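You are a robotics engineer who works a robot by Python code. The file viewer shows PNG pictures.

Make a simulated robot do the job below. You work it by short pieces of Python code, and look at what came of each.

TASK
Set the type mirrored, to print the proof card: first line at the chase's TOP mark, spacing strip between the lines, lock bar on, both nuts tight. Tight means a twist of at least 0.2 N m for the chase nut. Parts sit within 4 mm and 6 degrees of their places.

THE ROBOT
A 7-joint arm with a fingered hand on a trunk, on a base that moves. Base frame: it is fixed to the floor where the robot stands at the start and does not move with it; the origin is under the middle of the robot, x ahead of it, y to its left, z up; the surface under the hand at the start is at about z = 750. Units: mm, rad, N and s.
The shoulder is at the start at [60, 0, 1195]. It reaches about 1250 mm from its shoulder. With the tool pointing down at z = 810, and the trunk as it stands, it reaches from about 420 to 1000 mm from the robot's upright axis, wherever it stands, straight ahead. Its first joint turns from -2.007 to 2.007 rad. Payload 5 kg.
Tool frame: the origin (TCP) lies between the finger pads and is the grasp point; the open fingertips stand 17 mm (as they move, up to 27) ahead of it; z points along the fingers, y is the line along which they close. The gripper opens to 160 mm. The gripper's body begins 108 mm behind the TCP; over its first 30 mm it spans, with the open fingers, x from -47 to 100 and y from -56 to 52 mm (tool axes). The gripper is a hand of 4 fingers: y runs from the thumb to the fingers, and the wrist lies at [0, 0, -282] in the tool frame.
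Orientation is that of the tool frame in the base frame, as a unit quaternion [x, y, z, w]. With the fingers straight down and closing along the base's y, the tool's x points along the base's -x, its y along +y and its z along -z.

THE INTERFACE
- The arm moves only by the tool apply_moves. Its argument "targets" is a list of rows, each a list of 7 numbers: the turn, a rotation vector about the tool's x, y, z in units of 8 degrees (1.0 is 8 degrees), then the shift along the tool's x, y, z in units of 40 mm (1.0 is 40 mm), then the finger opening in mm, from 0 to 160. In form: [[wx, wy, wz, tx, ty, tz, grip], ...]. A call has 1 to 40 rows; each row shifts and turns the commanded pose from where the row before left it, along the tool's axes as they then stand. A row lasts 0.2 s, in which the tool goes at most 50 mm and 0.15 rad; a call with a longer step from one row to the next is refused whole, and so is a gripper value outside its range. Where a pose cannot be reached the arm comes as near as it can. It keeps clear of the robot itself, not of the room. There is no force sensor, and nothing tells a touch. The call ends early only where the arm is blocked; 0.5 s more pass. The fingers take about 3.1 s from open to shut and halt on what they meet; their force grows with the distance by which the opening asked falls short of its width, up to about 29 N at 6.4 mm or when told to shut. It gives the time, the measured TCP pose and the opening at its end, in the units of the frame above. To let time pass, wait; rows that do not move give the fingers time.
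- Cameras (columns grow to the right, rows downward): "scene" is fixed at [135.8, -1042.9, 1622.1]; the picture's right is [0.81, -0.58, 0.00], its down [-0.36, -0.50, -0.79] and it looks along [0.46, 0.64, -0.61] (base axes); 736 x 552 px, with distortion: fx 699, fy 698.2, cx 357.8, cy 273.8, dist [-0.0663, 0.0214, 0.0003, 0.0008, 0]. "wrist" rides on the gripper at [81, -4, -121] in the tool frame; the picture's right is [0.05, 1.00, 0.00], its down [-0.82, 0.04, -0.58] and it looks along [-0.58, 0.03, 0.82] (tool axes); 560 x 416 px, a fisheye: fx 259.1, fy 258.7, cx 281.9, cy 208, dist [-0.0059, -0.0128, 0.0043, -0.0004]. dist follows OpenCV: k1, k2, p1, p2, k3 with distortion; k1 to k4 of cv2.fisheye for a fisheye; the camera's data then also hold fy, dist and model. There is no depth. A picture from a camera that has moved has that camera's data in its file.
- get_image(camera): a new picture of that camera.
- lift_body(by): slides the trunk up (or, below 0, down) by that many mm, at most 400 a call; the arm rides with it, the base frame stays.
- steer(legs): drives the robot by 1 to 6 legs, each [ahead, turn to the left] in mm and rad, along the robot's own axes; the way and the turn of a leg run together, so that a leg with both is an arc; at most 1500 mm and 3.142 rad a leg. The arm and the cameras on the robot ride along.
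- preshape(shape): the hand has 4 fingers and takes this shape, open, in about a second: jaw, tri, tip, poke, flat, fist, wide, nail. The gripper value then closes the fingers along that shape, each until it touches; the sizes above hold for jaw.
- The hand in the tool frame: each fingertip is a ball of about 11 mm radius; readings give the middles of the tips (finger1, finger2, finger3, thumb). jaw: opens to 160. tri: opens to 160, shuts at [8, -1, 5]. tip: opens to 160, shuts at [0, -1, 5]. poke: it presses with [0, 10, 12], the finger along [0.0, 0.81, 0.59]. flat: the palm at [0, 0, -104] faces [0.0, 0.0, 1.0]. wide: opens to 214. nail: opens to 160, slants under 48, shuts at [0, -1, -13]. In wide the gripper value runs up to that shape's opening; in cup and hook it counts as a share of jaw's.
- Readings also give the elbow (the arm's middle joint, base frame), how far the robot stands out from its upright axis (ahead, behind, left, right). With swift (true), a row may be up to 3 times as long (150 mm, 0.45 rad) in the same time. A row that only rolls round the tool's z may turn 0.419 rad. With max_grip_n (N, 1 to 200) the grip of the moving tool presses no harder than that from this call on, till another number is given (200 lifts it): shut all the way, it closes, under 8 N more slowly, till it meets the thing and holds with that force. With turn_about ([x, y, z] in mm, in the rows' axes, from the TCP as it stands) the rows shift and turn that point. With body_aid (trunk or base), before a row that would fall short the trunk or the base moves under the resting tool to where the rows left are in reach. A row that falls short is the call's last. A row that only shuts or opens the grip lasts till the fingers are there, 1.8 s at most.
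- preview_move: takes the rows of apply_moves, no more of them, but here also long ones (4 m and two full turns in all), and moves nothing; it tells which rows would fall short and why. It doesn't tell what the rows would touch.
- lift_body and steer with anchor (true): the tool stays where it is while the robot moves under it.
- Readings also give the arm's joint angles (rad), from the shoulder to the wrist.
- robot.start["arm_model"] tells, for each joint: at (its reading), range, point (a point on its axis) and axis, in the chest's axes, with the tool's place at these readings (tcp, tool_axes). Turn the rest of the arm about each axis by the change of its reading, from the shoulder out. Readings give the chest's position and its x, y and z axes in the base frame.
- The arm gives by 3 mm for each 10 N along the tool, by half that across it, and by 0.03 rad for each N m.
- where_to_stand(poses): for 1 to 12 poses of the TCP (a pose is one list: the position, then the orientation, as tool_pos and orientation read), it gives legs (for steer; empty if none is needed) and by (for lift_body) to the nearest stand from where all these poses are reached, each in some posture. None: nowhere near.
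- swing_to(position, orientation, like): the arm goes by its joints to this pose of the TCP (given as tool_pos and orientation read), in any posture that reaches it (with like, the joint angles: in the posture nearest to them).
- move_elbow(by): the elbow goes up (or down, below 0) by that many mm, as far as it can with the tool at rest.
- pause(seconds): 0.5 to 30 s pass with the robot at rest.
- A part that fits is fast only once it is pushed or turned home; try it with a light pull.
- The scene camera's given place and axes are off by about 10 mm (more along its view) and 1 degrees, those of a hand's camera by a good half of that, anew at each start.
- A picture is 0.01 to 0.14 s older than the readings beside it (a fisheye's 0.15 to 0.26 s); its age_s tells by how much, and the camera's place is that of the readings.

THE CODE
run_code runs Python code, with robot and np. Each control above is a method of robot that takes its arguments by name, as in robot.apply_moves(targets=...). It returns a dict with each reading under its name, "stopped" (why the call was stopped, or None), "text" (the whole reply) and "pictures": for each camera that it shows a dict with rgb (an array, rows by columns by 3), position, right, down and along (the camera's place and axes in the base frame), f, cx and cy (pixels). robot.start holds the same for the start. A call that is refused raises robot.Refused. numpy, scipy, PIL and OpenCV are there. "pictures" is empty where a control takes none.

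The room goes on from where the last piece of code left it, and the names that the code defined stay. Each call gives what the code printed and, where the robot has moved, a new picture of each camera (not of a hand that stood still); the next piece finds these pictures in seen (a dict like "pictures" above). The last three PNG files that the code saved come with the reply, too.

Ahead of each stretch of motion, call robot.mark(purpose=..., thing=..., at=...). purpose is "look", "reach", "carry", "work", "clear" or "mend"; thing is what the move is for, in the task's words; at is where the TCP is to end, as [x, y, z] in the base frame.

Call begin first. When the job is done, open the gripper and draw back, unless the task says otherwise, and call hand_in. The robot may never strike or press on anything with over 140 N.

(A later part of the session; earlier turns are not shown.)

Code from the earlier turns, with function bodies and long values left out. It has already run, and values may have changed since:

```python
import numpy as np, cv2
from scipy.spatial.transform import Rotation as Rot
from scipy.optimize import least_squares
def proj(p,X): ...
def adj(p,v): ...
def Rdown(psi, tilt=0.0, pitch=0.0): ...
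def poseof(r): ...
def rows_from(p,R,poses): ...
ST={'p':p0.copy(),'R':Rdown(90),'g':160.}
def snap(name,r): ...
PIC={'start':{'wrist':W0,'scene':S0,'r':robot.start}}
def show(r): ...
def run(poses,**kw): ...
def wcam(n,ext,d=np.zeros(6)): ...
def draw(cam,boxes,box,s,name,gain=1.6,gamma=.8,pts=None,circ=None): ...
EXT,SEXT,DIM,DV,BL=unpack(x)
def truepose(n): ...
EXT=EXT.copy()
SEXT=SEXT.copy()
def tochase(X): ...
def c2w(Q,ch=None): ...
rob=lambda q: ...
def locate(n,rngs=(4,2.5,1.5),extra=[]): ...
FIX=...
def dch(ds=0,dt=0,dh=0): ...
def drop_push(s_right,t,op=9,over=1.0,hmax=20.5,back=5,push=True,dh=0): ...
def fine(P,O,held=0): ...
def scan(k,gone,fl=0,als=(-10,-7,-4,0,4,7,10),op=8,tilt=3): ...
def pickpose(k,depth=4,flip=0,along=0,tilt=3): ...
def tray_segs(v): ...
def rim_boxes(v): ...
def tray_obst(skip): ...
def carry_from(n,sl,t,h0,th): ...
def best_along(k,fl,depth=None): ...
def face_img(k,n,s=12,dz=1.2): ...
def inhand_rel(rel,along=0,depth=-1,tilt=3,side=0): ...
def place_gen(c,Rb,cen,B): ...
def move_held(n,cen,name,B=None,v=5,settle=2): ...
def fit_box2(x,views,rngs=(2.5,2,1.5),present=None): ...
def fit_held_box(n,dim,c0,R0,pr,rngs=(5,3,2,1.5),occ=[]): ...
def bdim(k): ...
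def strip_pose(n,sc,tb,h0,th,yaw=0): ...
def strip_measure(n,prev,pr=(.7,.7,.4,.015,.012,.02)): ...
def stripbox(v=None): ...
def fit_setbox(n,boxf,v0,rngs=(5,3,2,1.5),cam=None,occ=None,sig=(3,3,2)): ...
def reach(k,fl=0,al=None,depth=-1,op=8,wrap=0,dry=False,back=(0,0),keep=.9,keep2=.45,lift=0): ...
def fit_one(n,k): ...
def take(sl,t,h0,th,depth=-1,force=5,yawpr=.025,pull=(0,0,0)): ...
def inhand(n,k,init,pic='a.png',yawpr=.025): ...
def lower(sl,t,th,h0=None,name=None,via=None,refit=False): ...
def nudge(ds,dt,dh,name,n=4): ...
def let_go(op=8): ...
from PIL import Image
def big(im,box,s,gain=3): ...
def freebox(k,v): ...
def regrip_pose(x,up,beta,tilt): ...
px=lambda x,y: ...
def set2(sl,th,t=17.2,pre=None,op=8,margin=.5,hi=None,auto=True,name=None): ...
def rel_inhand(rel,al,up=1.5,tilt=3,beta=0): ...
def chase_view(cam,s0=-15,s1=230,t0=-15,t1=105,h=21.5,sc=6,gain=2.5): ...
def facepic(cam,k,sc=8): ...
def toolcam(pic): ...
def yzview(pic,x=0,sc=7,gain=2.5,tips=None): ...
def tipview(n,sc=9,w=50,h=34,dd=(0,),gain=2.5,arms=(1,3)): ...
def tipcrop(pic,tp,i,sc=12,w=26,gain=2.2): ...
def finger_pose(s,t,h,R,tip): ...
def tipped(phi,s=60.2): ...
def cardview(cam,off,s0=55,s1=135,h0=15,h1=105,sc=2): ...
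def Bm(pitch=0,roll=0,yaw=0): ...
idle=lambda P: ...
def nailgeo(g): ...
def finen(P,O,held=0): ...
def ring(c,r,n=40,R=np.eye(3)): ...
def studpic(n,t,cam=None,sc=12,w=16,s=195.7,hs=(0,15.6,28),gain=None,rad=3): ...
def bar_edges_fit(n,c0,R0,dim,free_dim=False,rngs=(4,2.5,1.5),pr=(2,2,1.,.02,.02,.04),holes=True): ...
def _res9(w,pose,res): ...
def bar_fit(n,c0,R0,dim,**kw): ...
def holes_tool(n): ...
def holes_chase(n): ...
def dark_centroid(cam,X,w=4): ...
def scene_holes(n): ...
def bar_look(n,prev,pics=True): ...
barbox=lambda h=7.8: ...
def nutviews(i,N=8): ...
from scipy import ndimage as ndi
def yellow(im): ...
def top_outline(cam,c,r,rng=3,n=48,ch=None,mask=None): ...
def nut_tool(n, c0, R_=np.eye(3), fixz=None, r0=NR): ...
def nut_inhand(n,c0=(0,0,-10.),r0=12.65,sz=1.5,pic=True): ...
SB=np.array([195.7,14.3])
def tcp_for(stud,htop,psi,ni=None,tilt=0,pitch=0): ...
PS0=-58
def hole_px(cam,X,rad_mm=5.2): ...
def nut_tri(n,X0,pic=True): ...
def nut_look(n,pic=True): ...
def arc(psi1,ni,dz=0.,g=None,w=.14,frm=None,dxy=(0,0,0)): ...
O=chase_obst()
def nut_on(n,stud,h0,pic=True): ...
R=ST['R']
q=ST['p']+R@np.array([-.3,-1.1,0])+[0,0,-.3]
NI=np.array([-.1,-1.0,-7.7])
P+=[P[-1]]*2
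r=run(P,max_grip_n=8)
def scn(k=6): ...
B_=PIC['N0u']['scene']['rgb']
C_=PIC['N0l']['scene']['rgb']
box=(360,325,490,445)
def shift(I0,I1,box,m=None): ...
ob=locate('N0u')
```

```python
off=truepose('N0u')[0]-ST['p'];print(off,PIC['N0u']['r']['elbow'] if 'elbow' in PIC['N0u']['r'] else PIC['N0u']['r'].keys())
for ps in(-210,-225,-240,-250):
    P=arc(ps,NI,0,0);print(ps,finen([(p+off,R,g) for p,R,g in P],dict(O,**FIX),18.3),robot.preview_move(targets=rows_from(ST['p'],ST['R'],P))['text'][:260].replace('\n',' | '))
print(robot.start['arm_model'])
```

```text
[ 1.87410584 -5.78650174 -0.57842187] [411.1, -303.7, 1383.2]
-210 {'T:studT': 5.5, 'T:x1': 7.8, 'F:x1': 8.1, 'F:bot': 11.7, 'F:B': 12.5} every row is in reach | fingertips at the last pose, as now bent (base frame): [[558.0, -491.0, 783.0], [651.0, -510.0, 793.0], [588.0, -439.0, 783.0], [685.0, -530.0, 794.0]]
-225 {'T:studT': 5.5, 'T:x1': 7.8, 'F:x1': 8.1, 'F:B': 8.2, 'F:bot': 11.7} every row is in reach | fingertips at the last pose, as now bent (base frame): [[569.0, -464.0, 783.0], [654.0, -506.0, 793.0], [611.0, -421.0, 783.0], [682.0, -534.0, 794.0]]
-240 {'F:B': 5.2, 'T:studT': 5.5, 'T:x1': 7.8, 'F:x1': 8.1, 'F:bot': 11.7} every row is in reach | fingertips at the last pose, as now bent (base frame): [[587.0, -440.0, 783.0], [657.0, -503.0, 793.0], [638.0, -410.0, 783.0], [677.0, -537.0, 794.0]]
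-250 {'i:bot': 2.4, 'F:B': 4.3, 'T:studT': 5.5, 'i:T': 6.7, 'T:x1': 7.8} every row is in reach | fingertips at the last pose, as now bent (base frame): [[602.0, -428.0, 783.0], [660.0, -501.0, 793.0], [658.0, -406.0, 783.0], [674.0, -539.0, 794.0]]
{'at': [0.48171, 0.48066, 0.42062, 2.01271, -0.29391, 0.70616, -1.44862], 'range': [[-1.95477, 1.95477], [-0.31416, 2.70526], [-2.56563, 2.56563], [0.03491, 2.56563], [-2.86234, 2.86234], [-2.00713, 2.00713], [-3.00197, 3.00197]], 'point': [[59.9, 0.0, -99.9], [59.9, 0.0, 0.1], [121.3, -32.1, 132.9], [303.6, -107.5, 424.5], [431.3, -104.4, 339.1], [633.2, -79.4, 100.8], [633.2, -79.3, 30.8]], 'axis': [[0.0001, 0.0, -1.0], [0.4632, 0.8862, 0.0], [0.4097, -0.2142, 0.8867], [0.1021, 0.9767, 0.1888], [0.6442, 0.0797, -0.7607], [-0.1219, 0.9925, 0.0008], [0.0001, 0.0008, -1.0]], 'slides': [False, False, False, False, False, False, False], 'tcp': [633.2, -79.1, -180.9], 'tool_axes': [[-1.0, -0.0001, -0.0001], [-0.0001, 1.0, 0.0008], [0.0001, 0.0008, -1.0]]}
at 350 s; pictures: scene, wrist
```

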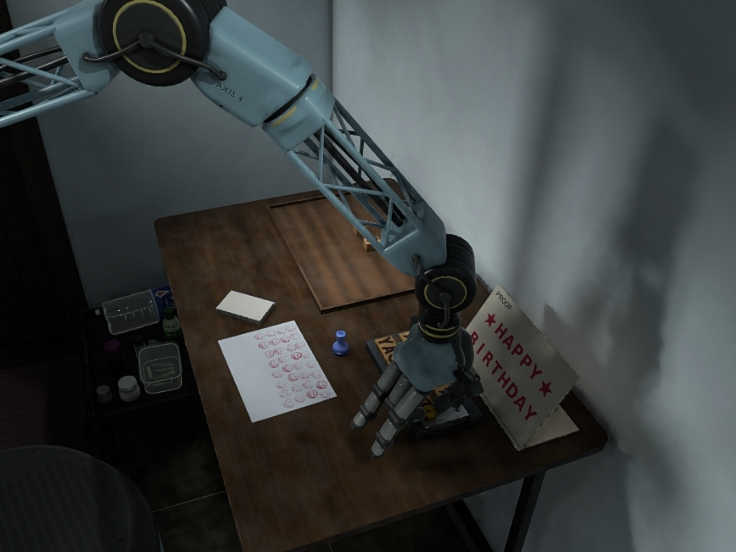

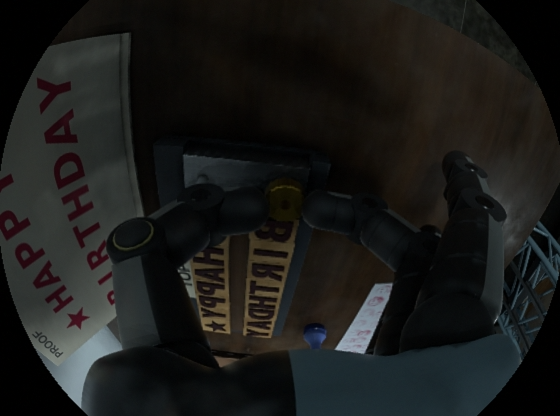

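```python
P=arc(-238,NI,-.2,0,dxy=dch(-1.2,0,0));pe,Re,_=P[-1]
P+=[(pe,Re,35)]
P1=arc(-148,NI,3,35,frm=(pe,-238));
B1=arc(-58,NI,-.3,35,frm=(pe,-238),dxy=dch(1.0,0,0));n=len(B1)
B1=[(p+[0,0,3*min(1,(i+1)/3,(n-1-i)/3)],R,g) for i,(p,R,g) in enumerate(B1)]
P+=B1+[B1[-1]]*2;print(len(P),finen([(p+off,R,g) for p,R,g in B1],dict(O,**FIX)))
r=run(P);ST['ang']=np.array([-58.,0,0]);show(r);snap('N0v',r);print(r['elbow'])
X=nut_on('N0v',SB,33)
```

```text
35 {'T:B': 3.0, 'F:B': 3.9, 'T:studT': 5.4, 'i:card': 7.1, 'T:x1': 7.3}
t 358.1 pos [ 668.1 -518.6  780.6] err [ 0.1 -1.1 -1.1] rerr [0.11 0.03 0.05] psi -58.0 g 35.1 stop None 
 tips [[30.3, 126.0, -14.5], [-0.1, 27.7, -11.8], [-30.0, 123.9, -14.8], [-0.1, -30.8, -14.3]] q [0.737, 1.101, 0.051, 1.325, -0.068, 0.721, 0.347]
[406.1, -313.5, 1380.1]
DV [ 0.6 -0.7  0.3] tcp [195.   15.4  26.1] h scan 32.0 tri [195.56  14.56  33.87] [-0.1  0.   0.2  0. ] tool [-1.01 -0.2  -7.78]
at 358 s; pictures: scene, wrist, a.png, c.png
```

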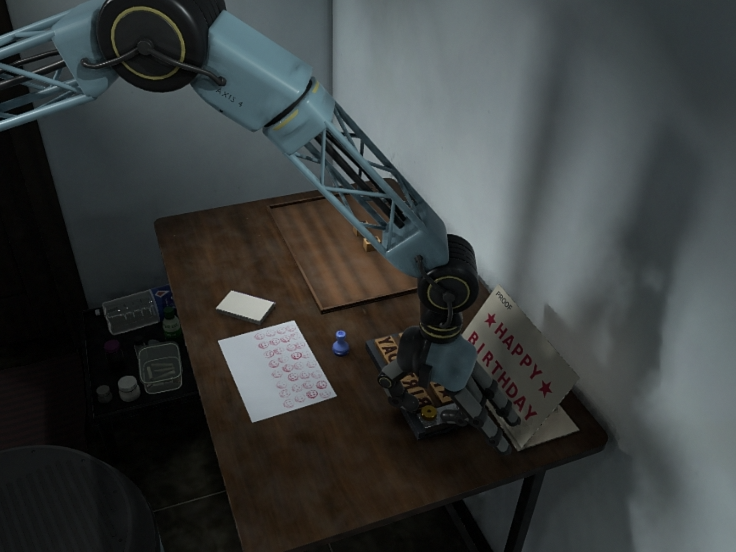

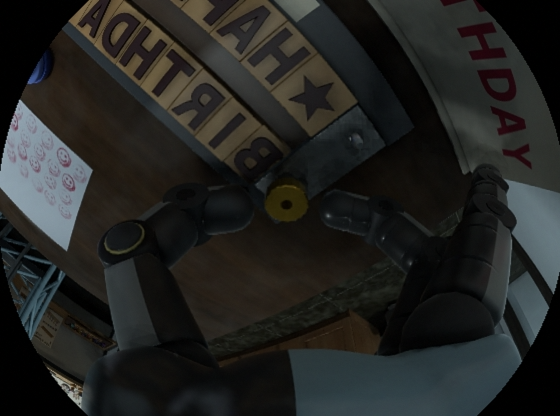

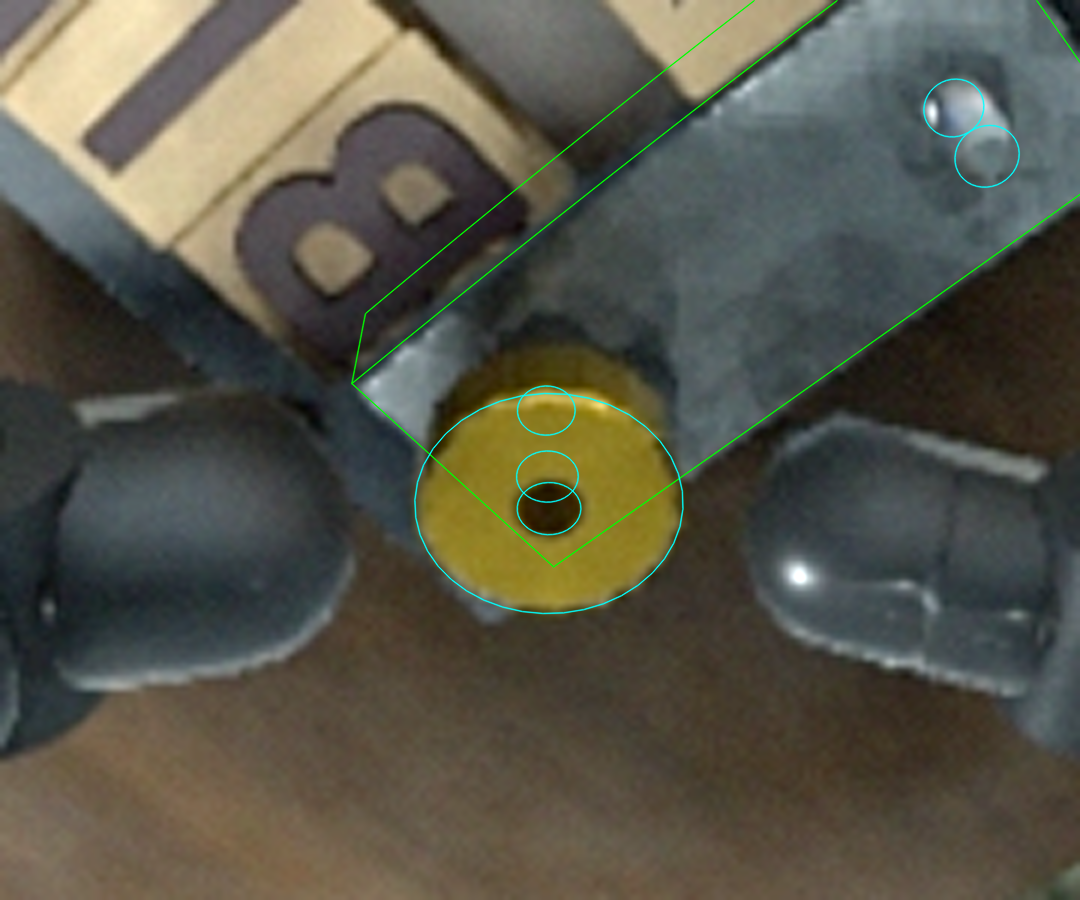

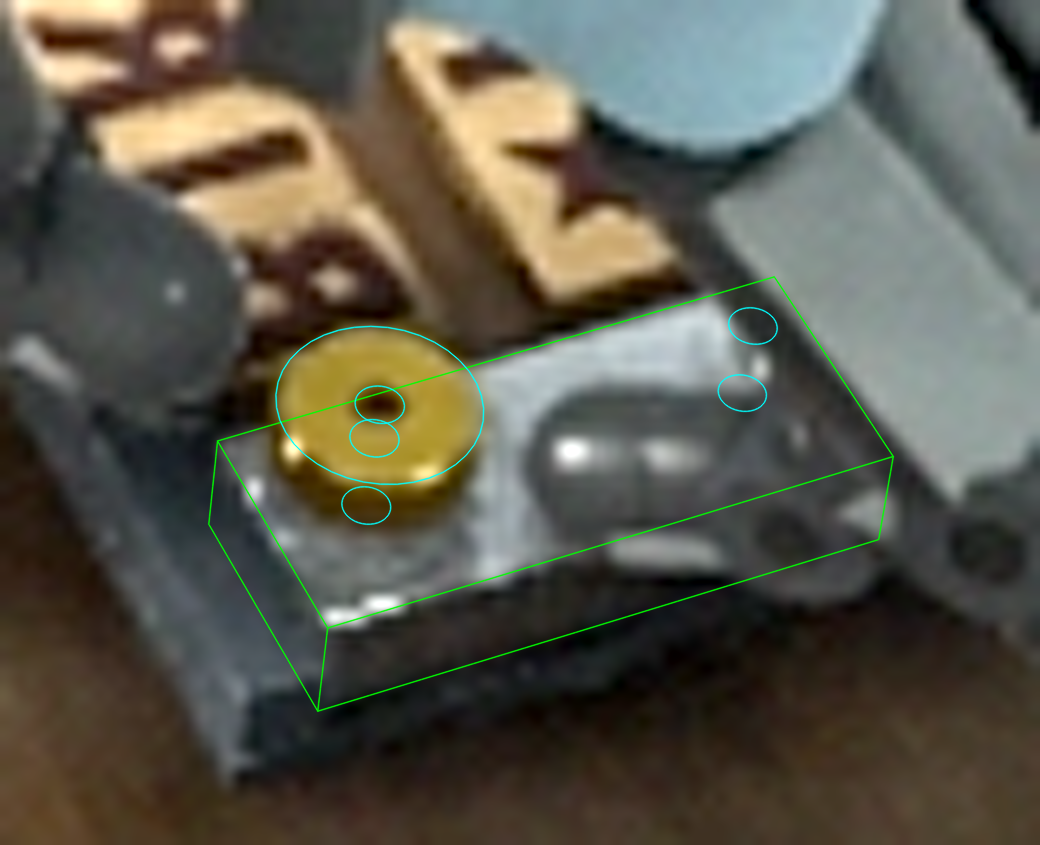

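```python
def roll(p,a,b,g,w=.3,first=None,last=None):
    # pure rolls from psi a to b; optional small first/last rows that may also shift
    n=int(np.ceil(abs(np.radians(b-a))/w+1.2));sp=np.minimum(1,np.minimum(np.arange(n)+.75,np.arange(n)[::-1]+.75)/1.8);u=np.cumsum(sp)/sp.sum()
    P=[(p.copy(),Rdown(a+(b-a)*k),g) for k in u]
    if last is not None: P[-1]=(np.array(last),P[-1][1],g)
    return P
def cycle(p,a,b,gopen=35,up=2.5,pn=None,settle=0,w=.3,N=8):
    P=[(p,Rdown(a),0)]+roll(p,a,b,0,w)+[(p,Rdown(b),gopen)]
    P+=roll(p+[0,0,up],b,a,gopen,.32,last=p if pn is None else pn)
    return P+[P[-1]]*settle
pN=ST['p']+dch(-.4,-.8,0)
P=[(pN,ST['R'],35)]+cycle(pN,-58,-238,settle=2)
rows=np.array(rows_from(ST['p'],ST['R'],P));rows[np.abs(rows)<1e-9]=0;print(len(P));print(rows.round(3)[:,[2,3,4,5,6]].tolist())
def rows_from(p,R,poses):
    rows=[]
    for q,Q,g in poses:
        w=Rot.from_matrix(R.T@Q).as_rotvec();t=R.T@(q-p);v=np.r_[np.degrees(w)/8,t/40];v[np.abs(v)<1e-9]=0
        rows.append([float(a) for a in v]+[float(g)]);p,R=q,Q
    return rows
r=run(P,max_grip_n=8);show(r);snap('N0w',r);print(r['elbow'])
X=nut_on('N0w',SB,33)
```

```text
29
[[0.0, -0.007, -0.021, 0.0, 35.0], [0.0, 0.0, 0.0, 0.0, 0.0], [0.87, 0.0, 0.0, 0.0, 0.0], [2.03, 0.0, 0.0, 0.0, 0.0], [2.088, 0.0, 0.0, 0.0, 0.0], [2.088, 0.0, 0.0, 0.0, 0.0], [2.088, 0.0, 0.0, 0.0, 0.0], [2.088, 0.0, 0.0, 0.0, 0.0], [2.088, 0.0, 0.0, 0.0, 0.0], [2.088, 0.0, 0.0, 0.0, 0.0], [2.088, 0.0, 0.0, 0.0, 0.0], [2.088, 0.0, 0.0, 0.0, 0.0], [2.03, 0.0, 0.0, 0.0, 0.0], [0.87, 0.0, 0.0, 0.0, 0.0], [0.0, 0.0, 0.0, 0.0, 35.0], [-0.87, 0.0, 0.0, -0.062, 35.0], [-2.03, 0.0, 0.0, 0.0, 35.0], [-2.088, 0.0, 0.0, 0.0, 35.0], [-2.088, 0.0, 0.0, 0.0, 35.0], [-2.088, 0.0, 0.0, 0.0, 35.0], [-2.088, 0.0, 0.0, 0.0, 35.0], [-2.088,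 0.0, 0.0, 0.0, 35.0], [-2.088, 0.0, 0.0, 0.0, 35.0], [-2.088, 0.0, 0.0, 0.0, 35.0], [-2.088, 0.0, 0.0, 0.0, 35.0], [-2.03, 0.0, 0.0, 0.0, 35.0], [-0.87, 0.0, 0.0, 0.062, 35.0], [0.0, 0.0, 0.0, 0.0, 35.0], [0.0, 0.0, 0.0, 0.0, 35.0]]
t 366.1 pos [ 665.2 -520.1  782. ] err [-2.2 -3.2  0.3] rerr [-0.11 -0.03  0.16] psi -57.8 g 35.6 stop None 
 tips [[30.3, 126.0, -14.5], [-0.5, 28.8, -11.6], [-29.8, 124.6, -15.3], [-0.1, -29.7, -13.7]] q [0.73, 1.098, 0.035, 1.333, -0.051, 0.71, 0.337]
[407.1, -307.5, 1381.6]
DV [ 0.5  0.2 -1.3] tcp [196.   13.6  25.8] h scan 33.0 tri [195.61  14.58  33.55] [ 0.  -0.  -0.1 -0. ] tool [ 0.92  0.48 -7.76]
at 366 s; pictures: scene, wrist, a.png, c.png
```

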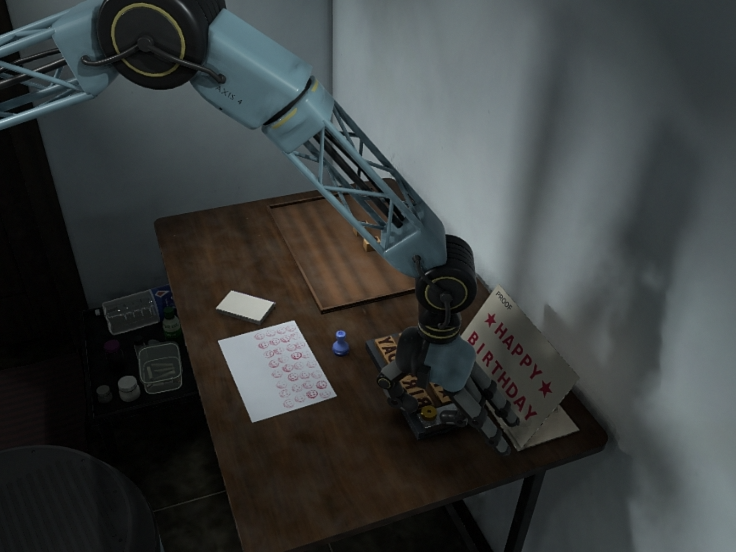

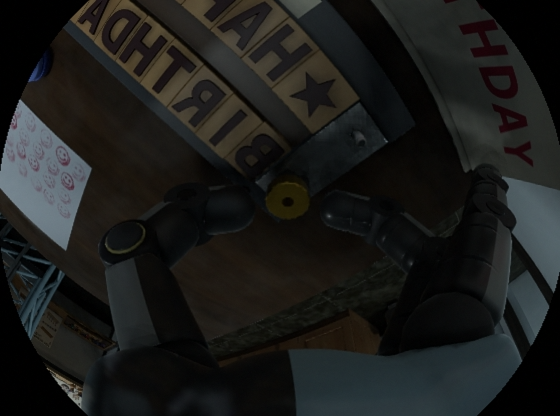

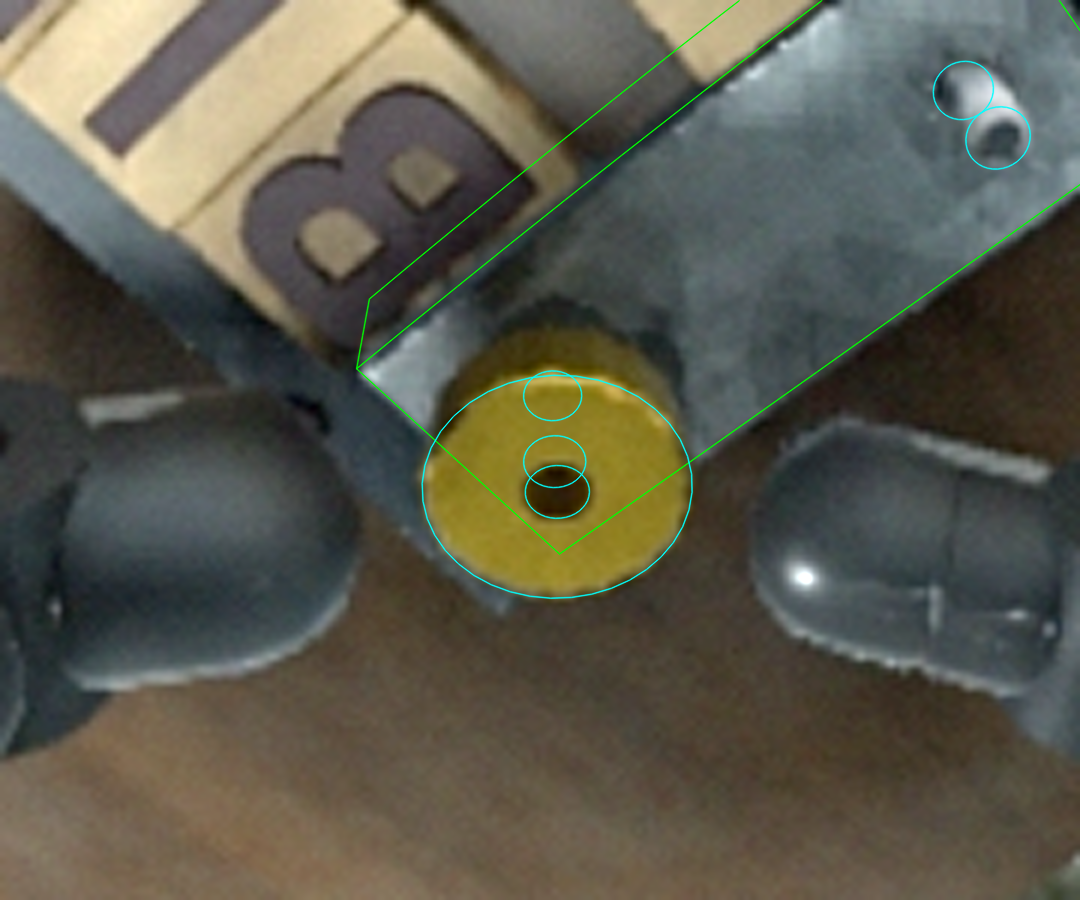

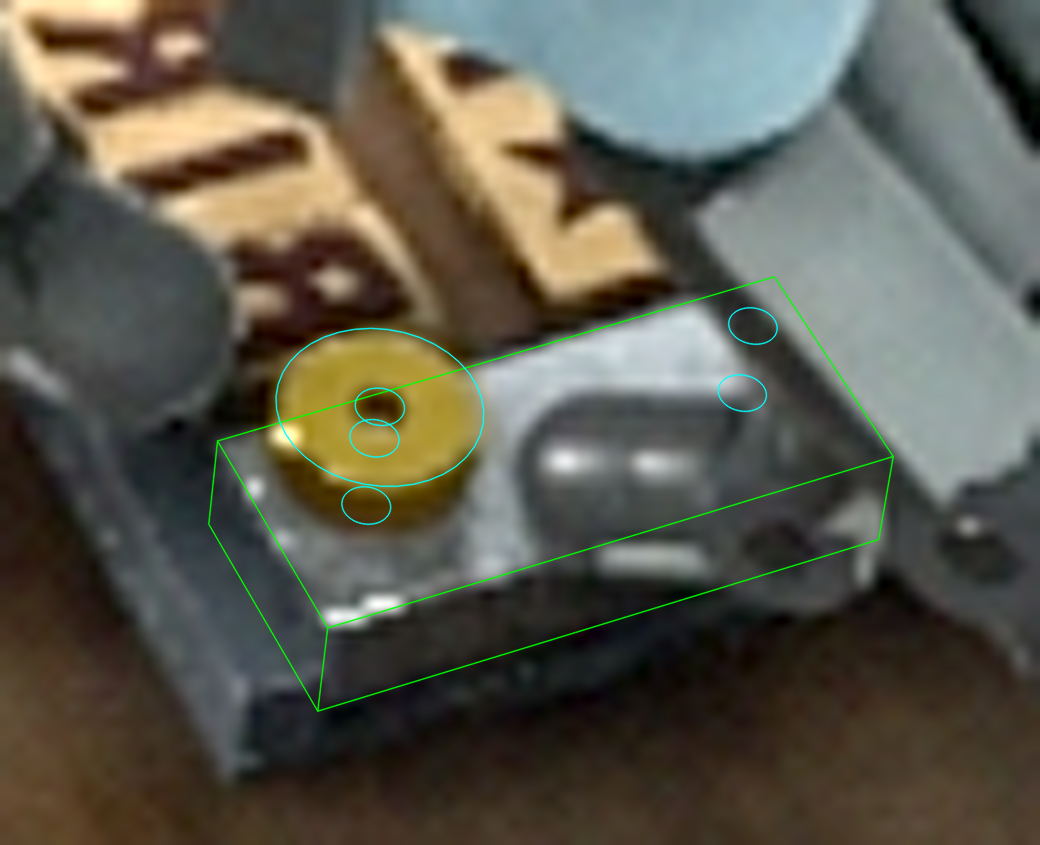

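```python
def nut_h_scene(n,stud,h0=33.):
    cs=adj(PIC[n]['scene'],SEXT);uv=hole_px(cs,c2w([*stud,h0]))
    o=least_squares(lambda h:proj(cs,c2w([*stud,h[0]])[None])[0]-uv,[h0]);return o.x[0],uv,o.fun
def nut_h_wrist(n,stud,h0=33.):
    cs=wcam(n,EXT,DV[n]);uv=hole_px(cs,c2w([*stud,h0]))
    o=least_squares(lambda h:proj(cs,c2w([*stud,h[0]])[None])[0]-uv,[h0]);return o.x[0],uv,o.fun
for n in('N0t','N0v','N0w'):
    print(n,[np.round(a,2) for a in nut_h_scene(n,(195.6,14.5))],[np.round(a,2) for a in nut_h_wrist(n,(195.6,14.5))])
for k in range(4):
    PIC['tmp']={'scene':robot.get_image(camera='scene')['pictures']['scene']};print([np.round(a,2) for a in nut_h_scene('tmp',(195.6,14.5))])
ims=[]
for n in('N0t','N0v','N0w'):
    cw=wcam(n,EXT,DV[n]);u,v=proj(cw,c2w([195.6,14.5,31])[None])[0].round().astype(int);ims.append(big(cw['rgb'],(u-28,v-30,u+28,v+30),8,3))
im2=[big(PIC[n]['scene']['rgb'],(415,398,443,426),16,3) for n in('N0t','N0v','N0w')]
Image.fromarray(np.vstack([np.hstack(ims),np.hstack(im2)])).save('a.png')
```

```text
N0t [np.float64(34.17), array([428.69, 410.53]), array([0.02, 0.  ])] [np.float64(34.36), array([282.57, 202.93]), array([0.34, 0.  ])]
N0v [np.float64(33.95), array([428.66, 410.62]), array([0.04, 0.  ])] [np.float64(33.76), array([286.05, 204.32]), array([-0.06,  0.  ])]
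N0w [np.float64(33.58), array([428.74, 410.79]), array([-0.06, -0.01])] [np.float64(33.49), array([287.38, 201.54]), array([-0.1,  0. ])]
[np.float64(33.56), array([428.71, 410.8 ]), array([-0.03, -0.  ])]
[np.float64(33.6), array([428.73, 410.78]), array([-0.05, -0.01])]
[np.float64(33.56), array([428.71, 410.79]), array([-0.03, -0.  ])]
[np.float64(33.55), array([428.71, 410.8 ]), array([-0.04, -0.  ])]
at 366 s; pictures: a.png
```

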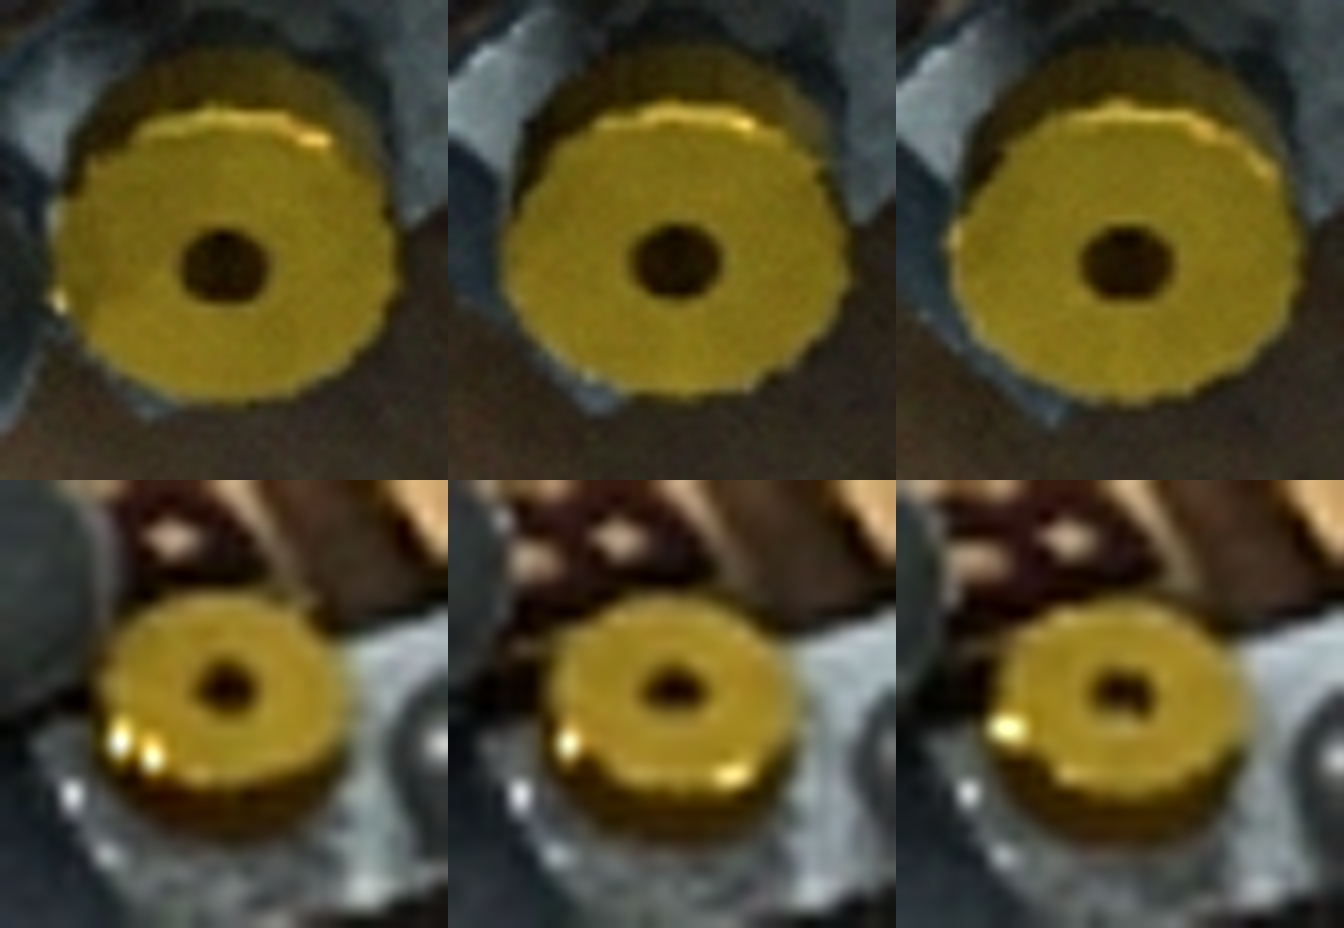

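```python
HL=[]
def meas(n,stud,h0,pic=True):
    ob=locate(n);pt,Rt=truepose(n);X,f=nut_tri(n,c2w([*stud,h0]),pic);hs=nut_h_scene(n,stud,h0)[0];hw=nut_h_wrist(n,stud,h0)[0]
    print(n,'tcp',tochase(pt).round(1),'tri',tochase(X).round(2),f.round(1),'scene h',round(hs,2),'wrist h',round(hw,2),'tool',(Rt.T@(X-pt)).round(2));HL.append((n,tochase(X)[2]));return tochase(X)[2]
SBm=(195.6,14.5);h=33.5
for k in range(2):
    r=run(cycle(pN,-58,-238,settle=2));show(r);n='N0x%d'%k;snap(n,r);h=meas(n,SBm,h-.4,pic=k==1)
```

```text
t 373.9 pos [ 665.6 -519.9  781.8] err [-1.8 -3.   0.1] rerr [0.05 0.25 0.05] psi -58.0 g 35.0 stop None 
 tips [[30.3, 126.0, -14.5], [0.0, 28.4, -11.1], [-29.8, 124.6, -15.3], [0.5, -31.2, -13.6]] q [0.738, 1.103, 0.049, 1.325, -0.066, 0.717, 0.344]
N0x0 tcp [195.5  13.8  25.4] tri [195.28  14.17  32.71] [ 0.4 -0.1 -0.9 -0.2] scene h 32.78 wrist h 32.67 tool [ 0.42  0.12 -7.35]
t 381.7 pos [ 665.7 -519.6  781.9] err [-1.7 -2.7  0.2] rerr [-0.14  0.08  0.27] psi -57.7 g 35.3 stop None 
 tips [[30.3, 126.0, -14.5], [0.5, 28.8, -12.1], [-30.1, 124.6, -15.7], [0.5, -29.4, -14.1]] q [0.726, 1.103, 0.033, 1.33, -0.049, 0.71, 0.332]
N0x1 tcp [195.   13.9  25.6] tri [195.01  14.21  32.12] [ 0.6 -0.1 -1.2 -0.3] scene h 32.45 wrist h 31.73 tool [ 0.16  0.23 -6.51]
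at 382 s; pictures: scene, wrist, a.png, c.png
```

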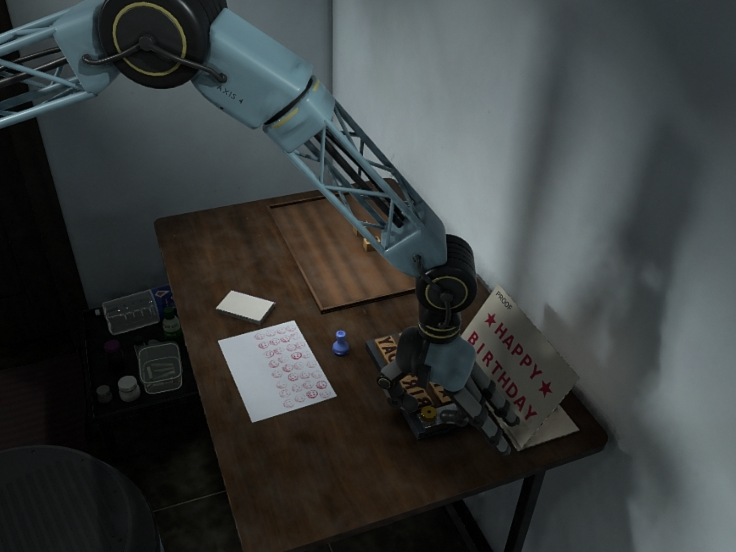

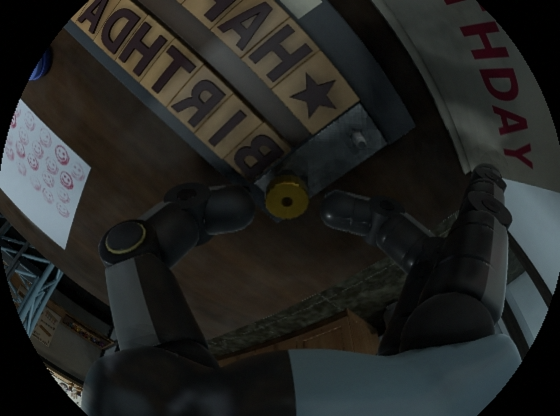

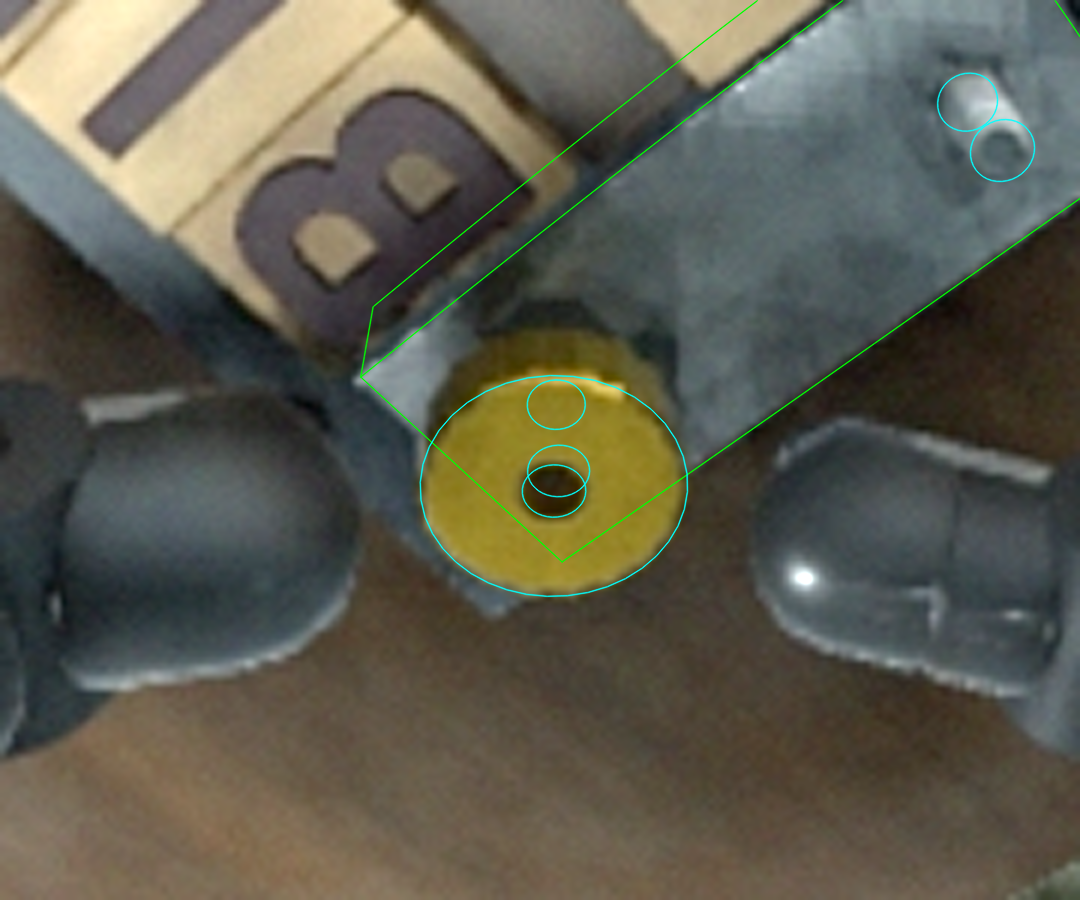

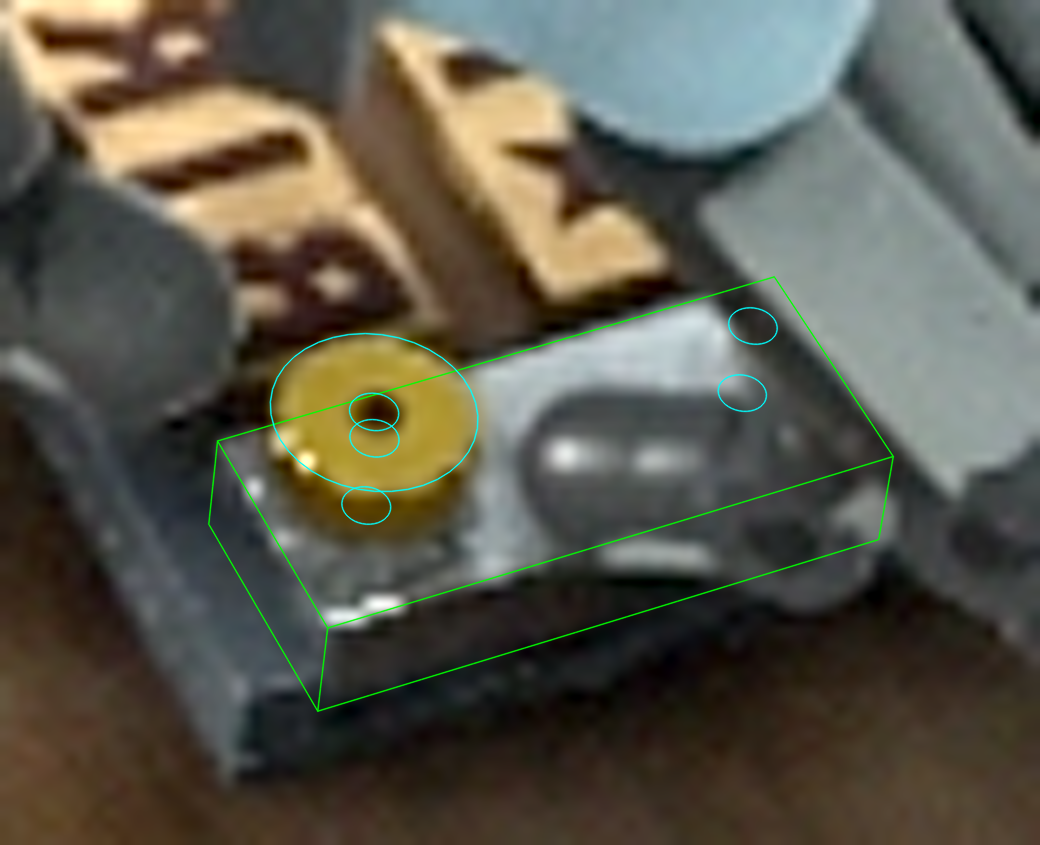

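```python
EL=[]
def zerr(r):
    p,R=poseof(r);return np.degrees(Rot.from_matrix(R@ST['R'].T).as_rotvec())
def stroke(p,a,b,n,w=.3,**kw):
    r=run([(p,Rdown(a),0)]+roll(p,a,b,0,w),**kw);ST['ang']=np.array([b,0,0.]);snap(n,r)
    print(n,'t',r['time_s'],'err',(poseof(r)[0]-ST['p']).round(1),'rerr',zerr(r).round(2),'g',r['grip_width'],'tips',r['fingertips'][1],r['fingertips'][3],'q',r['joint angles'],r['stopped']);EL.append((n,r));return r
def back(p,b,a,n,pn=None,gopen=35,up=2.5,settle=1):
    P=[(p,Rdown(b),gopen)]+roll(p+[0,0,up],b,a,gopen,.32,last=p if pn is None else pn);r=run(P+[P[-1]]*settle);ST['ang']=np.array([a,0,0.]);snap(n,r);return r
K=5
for k in range(3):
    r=stroke(pN,-58,-238,'N0s%d'%K)
    if r['stopped']: break
    back(pN,-238,-58,'N0b%d'%K);h=meas('N0b%d'%K,SBm,h-.4,pic=k==2);K+=1
Image.fromarray(np.hstack([big(PIC['N0s%d'%j]['wrist']['rgb'],(225,150,345,250),5,3) for j in(5,7)])).save('b.png')
```

```text
N0s5 t 385.6 err [ 0.3 -0.5  0.3] rerr [ 0.39 -0.13 -0.42] g 16.7 tips [0.2, 18.0, -12.0] [-0.9, -20.8, -14.4] q [0.349, 1.21, -0.627, 1.325, 0.81, 0.871, 2.967] None
N0b5 tcp [194.7  14.2  27.2] tri [195.79  14.04  32.25] [ 0.3 -0.  -0.7 -0.1] scene h 31.77 wrist h 32.91 tool [-0.9   0.63 -5.06]
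N0s6 t 393.8 err [ 0.6 -1.1 -0. ] rerr [ 0.03 -0.11 -0.2 ] g 16.3 tips [-0.1, 18.7, -11.9] [0.3, -20.3, -13.9] q [0.344, 1.208, -0.634, 1.328, 0.813, 0.869, 2.958] None
N0b6 tcp [194.3  14.4  27.2] tri [194.98  13.86  31.21] [ 1.  -0.1 -2.  -0.4] scene h 31.33 wrist h 31.14 tool [-0.91  0.1  -4.02]
N0s7 t 402.1 err [ 0.6 -0.3 -0.7] rerr [ 0.25 -0.05 -0.31] g 14.9 tips [0.0, 16.7, -11.5] [0.3, -20.7, -14.1] q [0.344, 1.206, -0.632, 1.33, 0.813, 0.869, 2.96] None
N0b7 tcp [195.6  15.4  25.4] tri [195.94  15.1   31.62] [-0.8  0.1  1.6  0.3] scene h 31.73 wrist h 31.39 tool [-0.48 -0.02 -6.21]
at 406 s; pictures: scene, wrist, a.png, c.png, b.png
```

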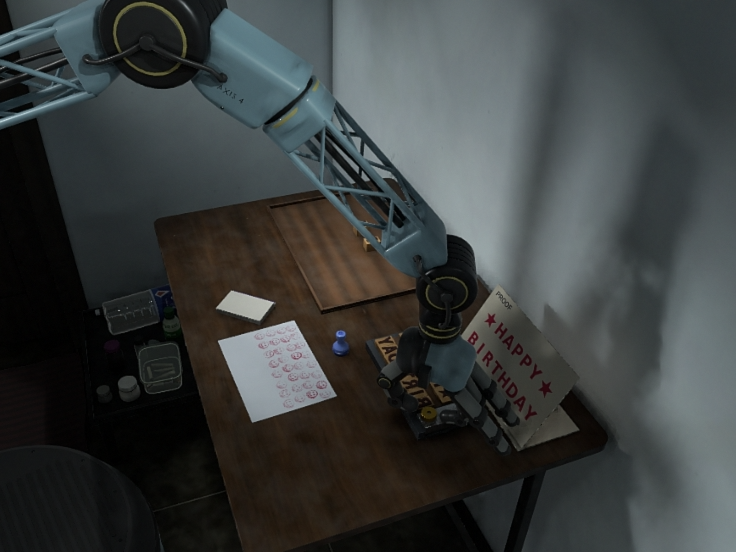

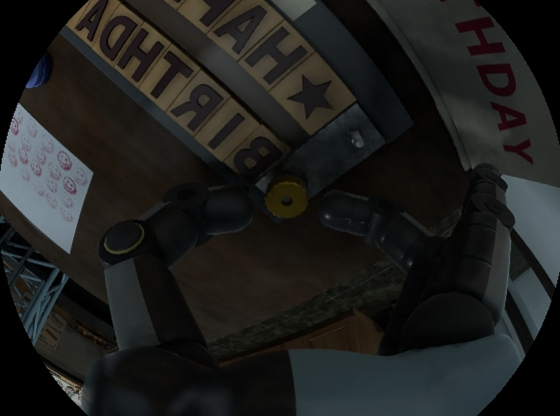

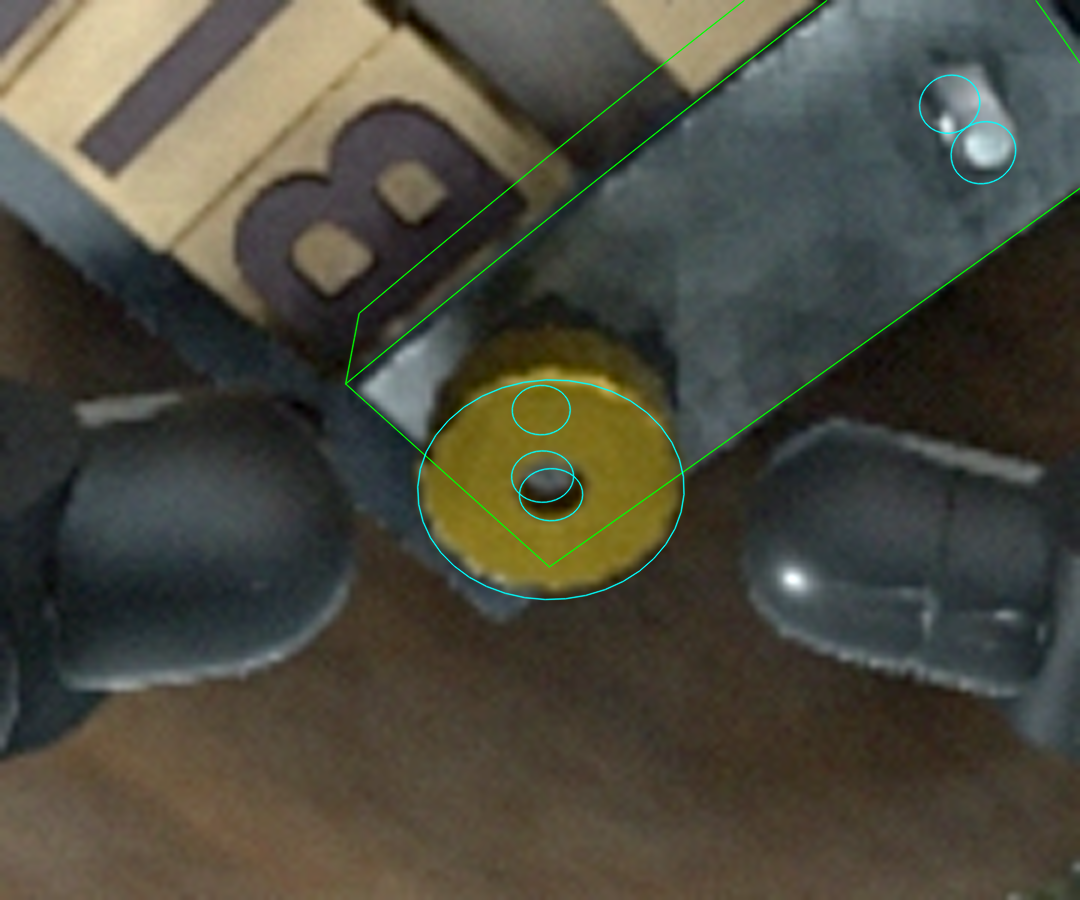

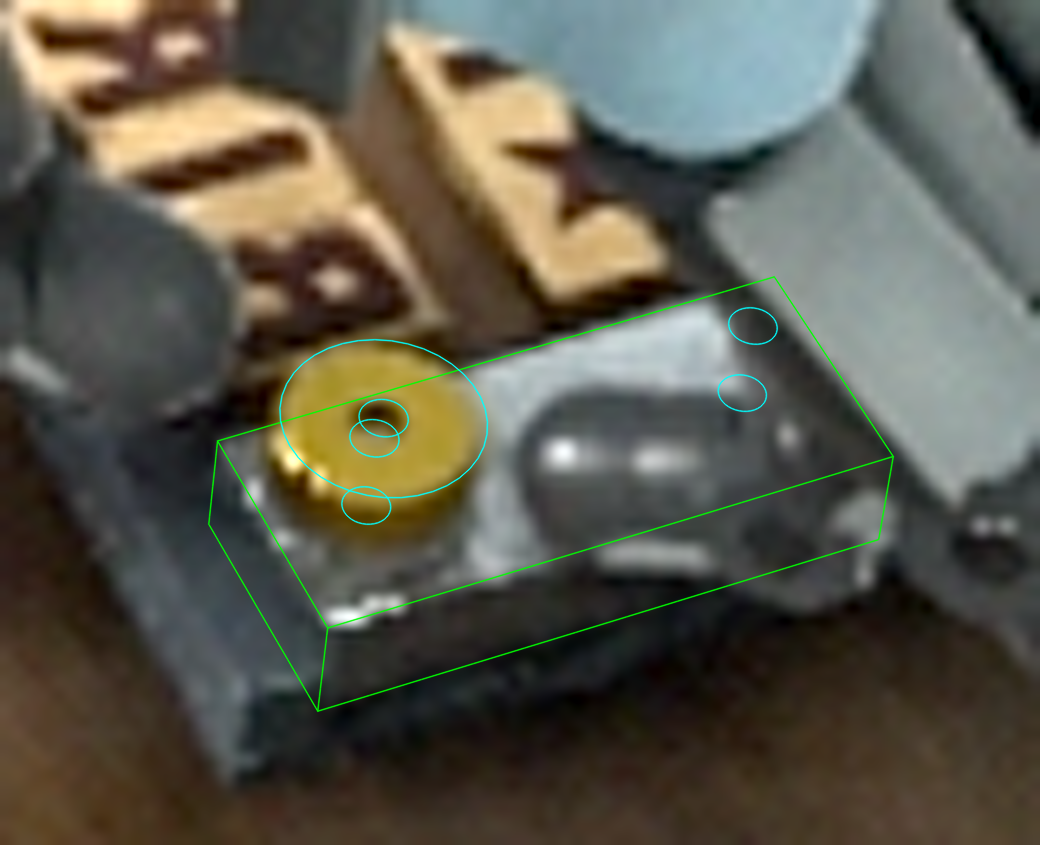

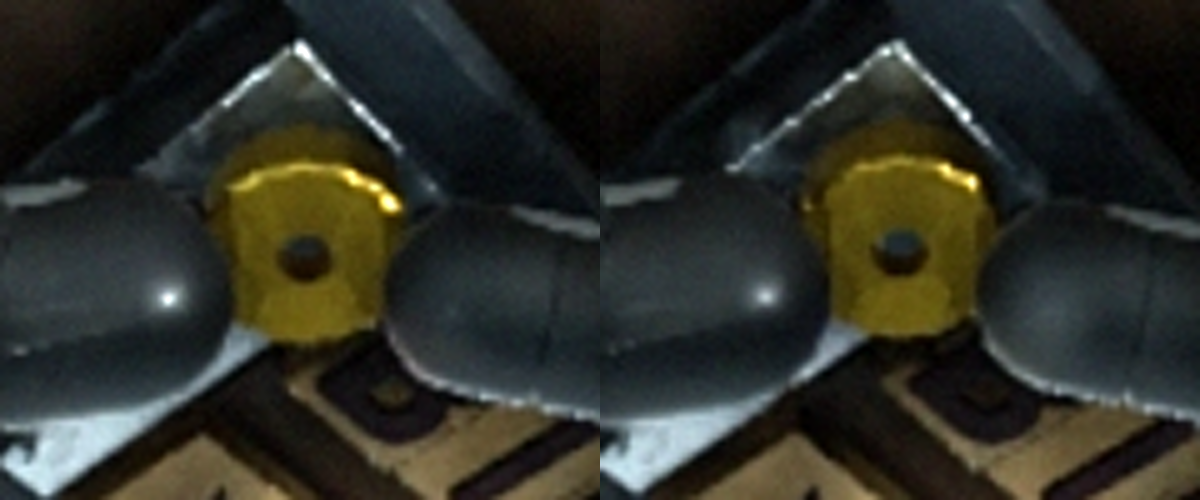

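```python
def yel2(im):
    a=im.astype(float);return np.minimum(a[...,0],a[...,1]*1.15)-1.0*a[...,2]
def h_outline(cam,stud,h0,r0=12.55):
    x=np.array([h0,0.]);ch=yel2(cam['rgb'])
    C=np.array(cam['position']);v=c2w([*stud,h0])-C;side=np.cross([0,0,1],v);side/=np.linalg.norm(side)
    for rng in(1.5,1.):
        c=c2w([*stud,x[0]])+side*x[1];o=top_outline(cam,c,r0,rng,n=60,ch=ch);o=o[o[:,5]>.3*np.percentile(o[:,5],75)]
        f=lambda y:np.r_[rob(((proj(cam,c2w([*stud,y[0]])+side*y[1]+y[2]*np.c_[np.cos(o[:,0]),np.sin(o[:,0]),0*o[:,0]])-o[:,1:3])*o[:,3:5]).sum(1)/.3)]
        y=least_squares(f,np.r_[x,r0]).x;x=y[:2]
    return y
for n,h0 in(('N0t',34.2),('N0v',33.8),('N0w',33.3),('N0x0',32.8),('N0x1',32.3),('N0b5',31.8),('N0b6',31.3),('N0b7',30.8)):
    print(n,h_outline(adj(PIC[n]['scene'],SEXT),SBm,h0).round(2),h_outline(wcam(n,EXT,DV[n]),SBm,h0).round(2))
```

```text
N0t [33.94  0.17 12.35] [33.56 -0.15 12.46]
N0v [32.98  0.15 12.49] [33.02  0.06 12.5 ]
N0w [32.65  0.12 12.49] [32.68  0.03 12.55]
N0x0 [32.09  0.1  12.55] [31.87 -0.55 12.51]
N0x1 [31.64  0.4  12.57] [31.3  -0.83 12.42]
N0b5 [30.87  0.4  12.86] [31.96 -0.37 12.45]
N0b6 [30.7   0.27 12.66] [29.97 -1.13 12.62]
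N0b7 [30.22  0.35 12.67] [29.54  0.69 12.54]
at 406 s; pictures: none, as the robot has not moved
```

```python
def meas(n,stud,h0,pic=True):
    ob=locate(n);pt,Rt=truepose(n);cs=adj(PIC[n]['scene'],SEXT);cw=wcam(n,EXT,DV[n]);a=h_outline(cs,stud,h0);b=h_outline(cw,stud,h0);X=c2w([*stud,a[0]])
    print('   ',n,'tcp',tochase(pt).round(1),'scene',a.round(2),'wrist',b.round(2),'nut in tool',(Rt.T@(X-pt)).round(1));HL.append((n,a[0]))
    if pic:
        cir=[ring(X,12.55),ring(X,3)];draw(cw,[],(195,120,375,270),6,'a.png',gain=3,circ=cir);draw(cs,[],(400,380,480,445),13,'c.png',gain=3,circ=cir)
    return a[0]
h=30.2
for k in range(3):
    r=stroke(pN,-58,-238,'N0s%d'%K)
    if r['stopped']: break
    back(pN,-238,-58,'N0b%d'%K,settle=2);h1=meas('N0b%d'%K,SBm,h-.45);K+=1
    stall=h-h1<.12;h=h1
    if stall: break
Image.fromarray(np.hstack([big(PIC['N0s%d'%j]['wrist']['rgb'],(245,160,325,240),5,3) for j in range(K-3,K)])).save('b.png')
```

```text
N0s8 t 410.4 err [ 0.1 -1.7  0.8] rerr [-0.03  0.11 -0.2 ] g 15.2 tips [-0.6, 18.3, -12.4] [0.2, -20.5, -13.2] q [0.337, 1.21, -0.641, 1.332, 0.819, 0.869, 2.958] None
    N0b8 tcp [194.7  14.3  25.1] scene [29.54  0.14 12.63] wrist [29.64 -0.35 12.53] nut in tool [-0.5  0.8 -4.4]
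N0s9 t 419.0 err [-3.3 -1.4 -0.6] rerr [ 0.03 -0.11 -0.2 ] g 14.8 tips [0.3, 19.6, -11.5] [0.0, -20.8, -14.0] q [0.339, 1.211, -0.644, 1.333, 0.829, 0.869, 2.948] None
    N0b9 tcp [193.5  13.6  25.9] scene [29.1   0.39 12.96] wrist [27.59 -1.25 12.68] nut in tool [-0.9  2.1 -3.2]
N0s10 t 427.7 err [-0.4 -3.2 -0.5] rerr [ 0.25 -0.05  0.16] g 16.7 tips [0.1, 18.5, -11.8] [0.1, -20.6, -14.0] q [0.344, 1.211, -0.637, 1.326, 0.82, 0.873, 2.948] None
    N0b10 tcp [195.1  14.1  25.7] scene [29.49  0.18 12.7 ] wrist [29.64 -0.41 12.5 ] nut in tool [-0.1  0.7 -3.8]
at 432 s; pictures: scene, wrist, a.png, c.png, b.png
```

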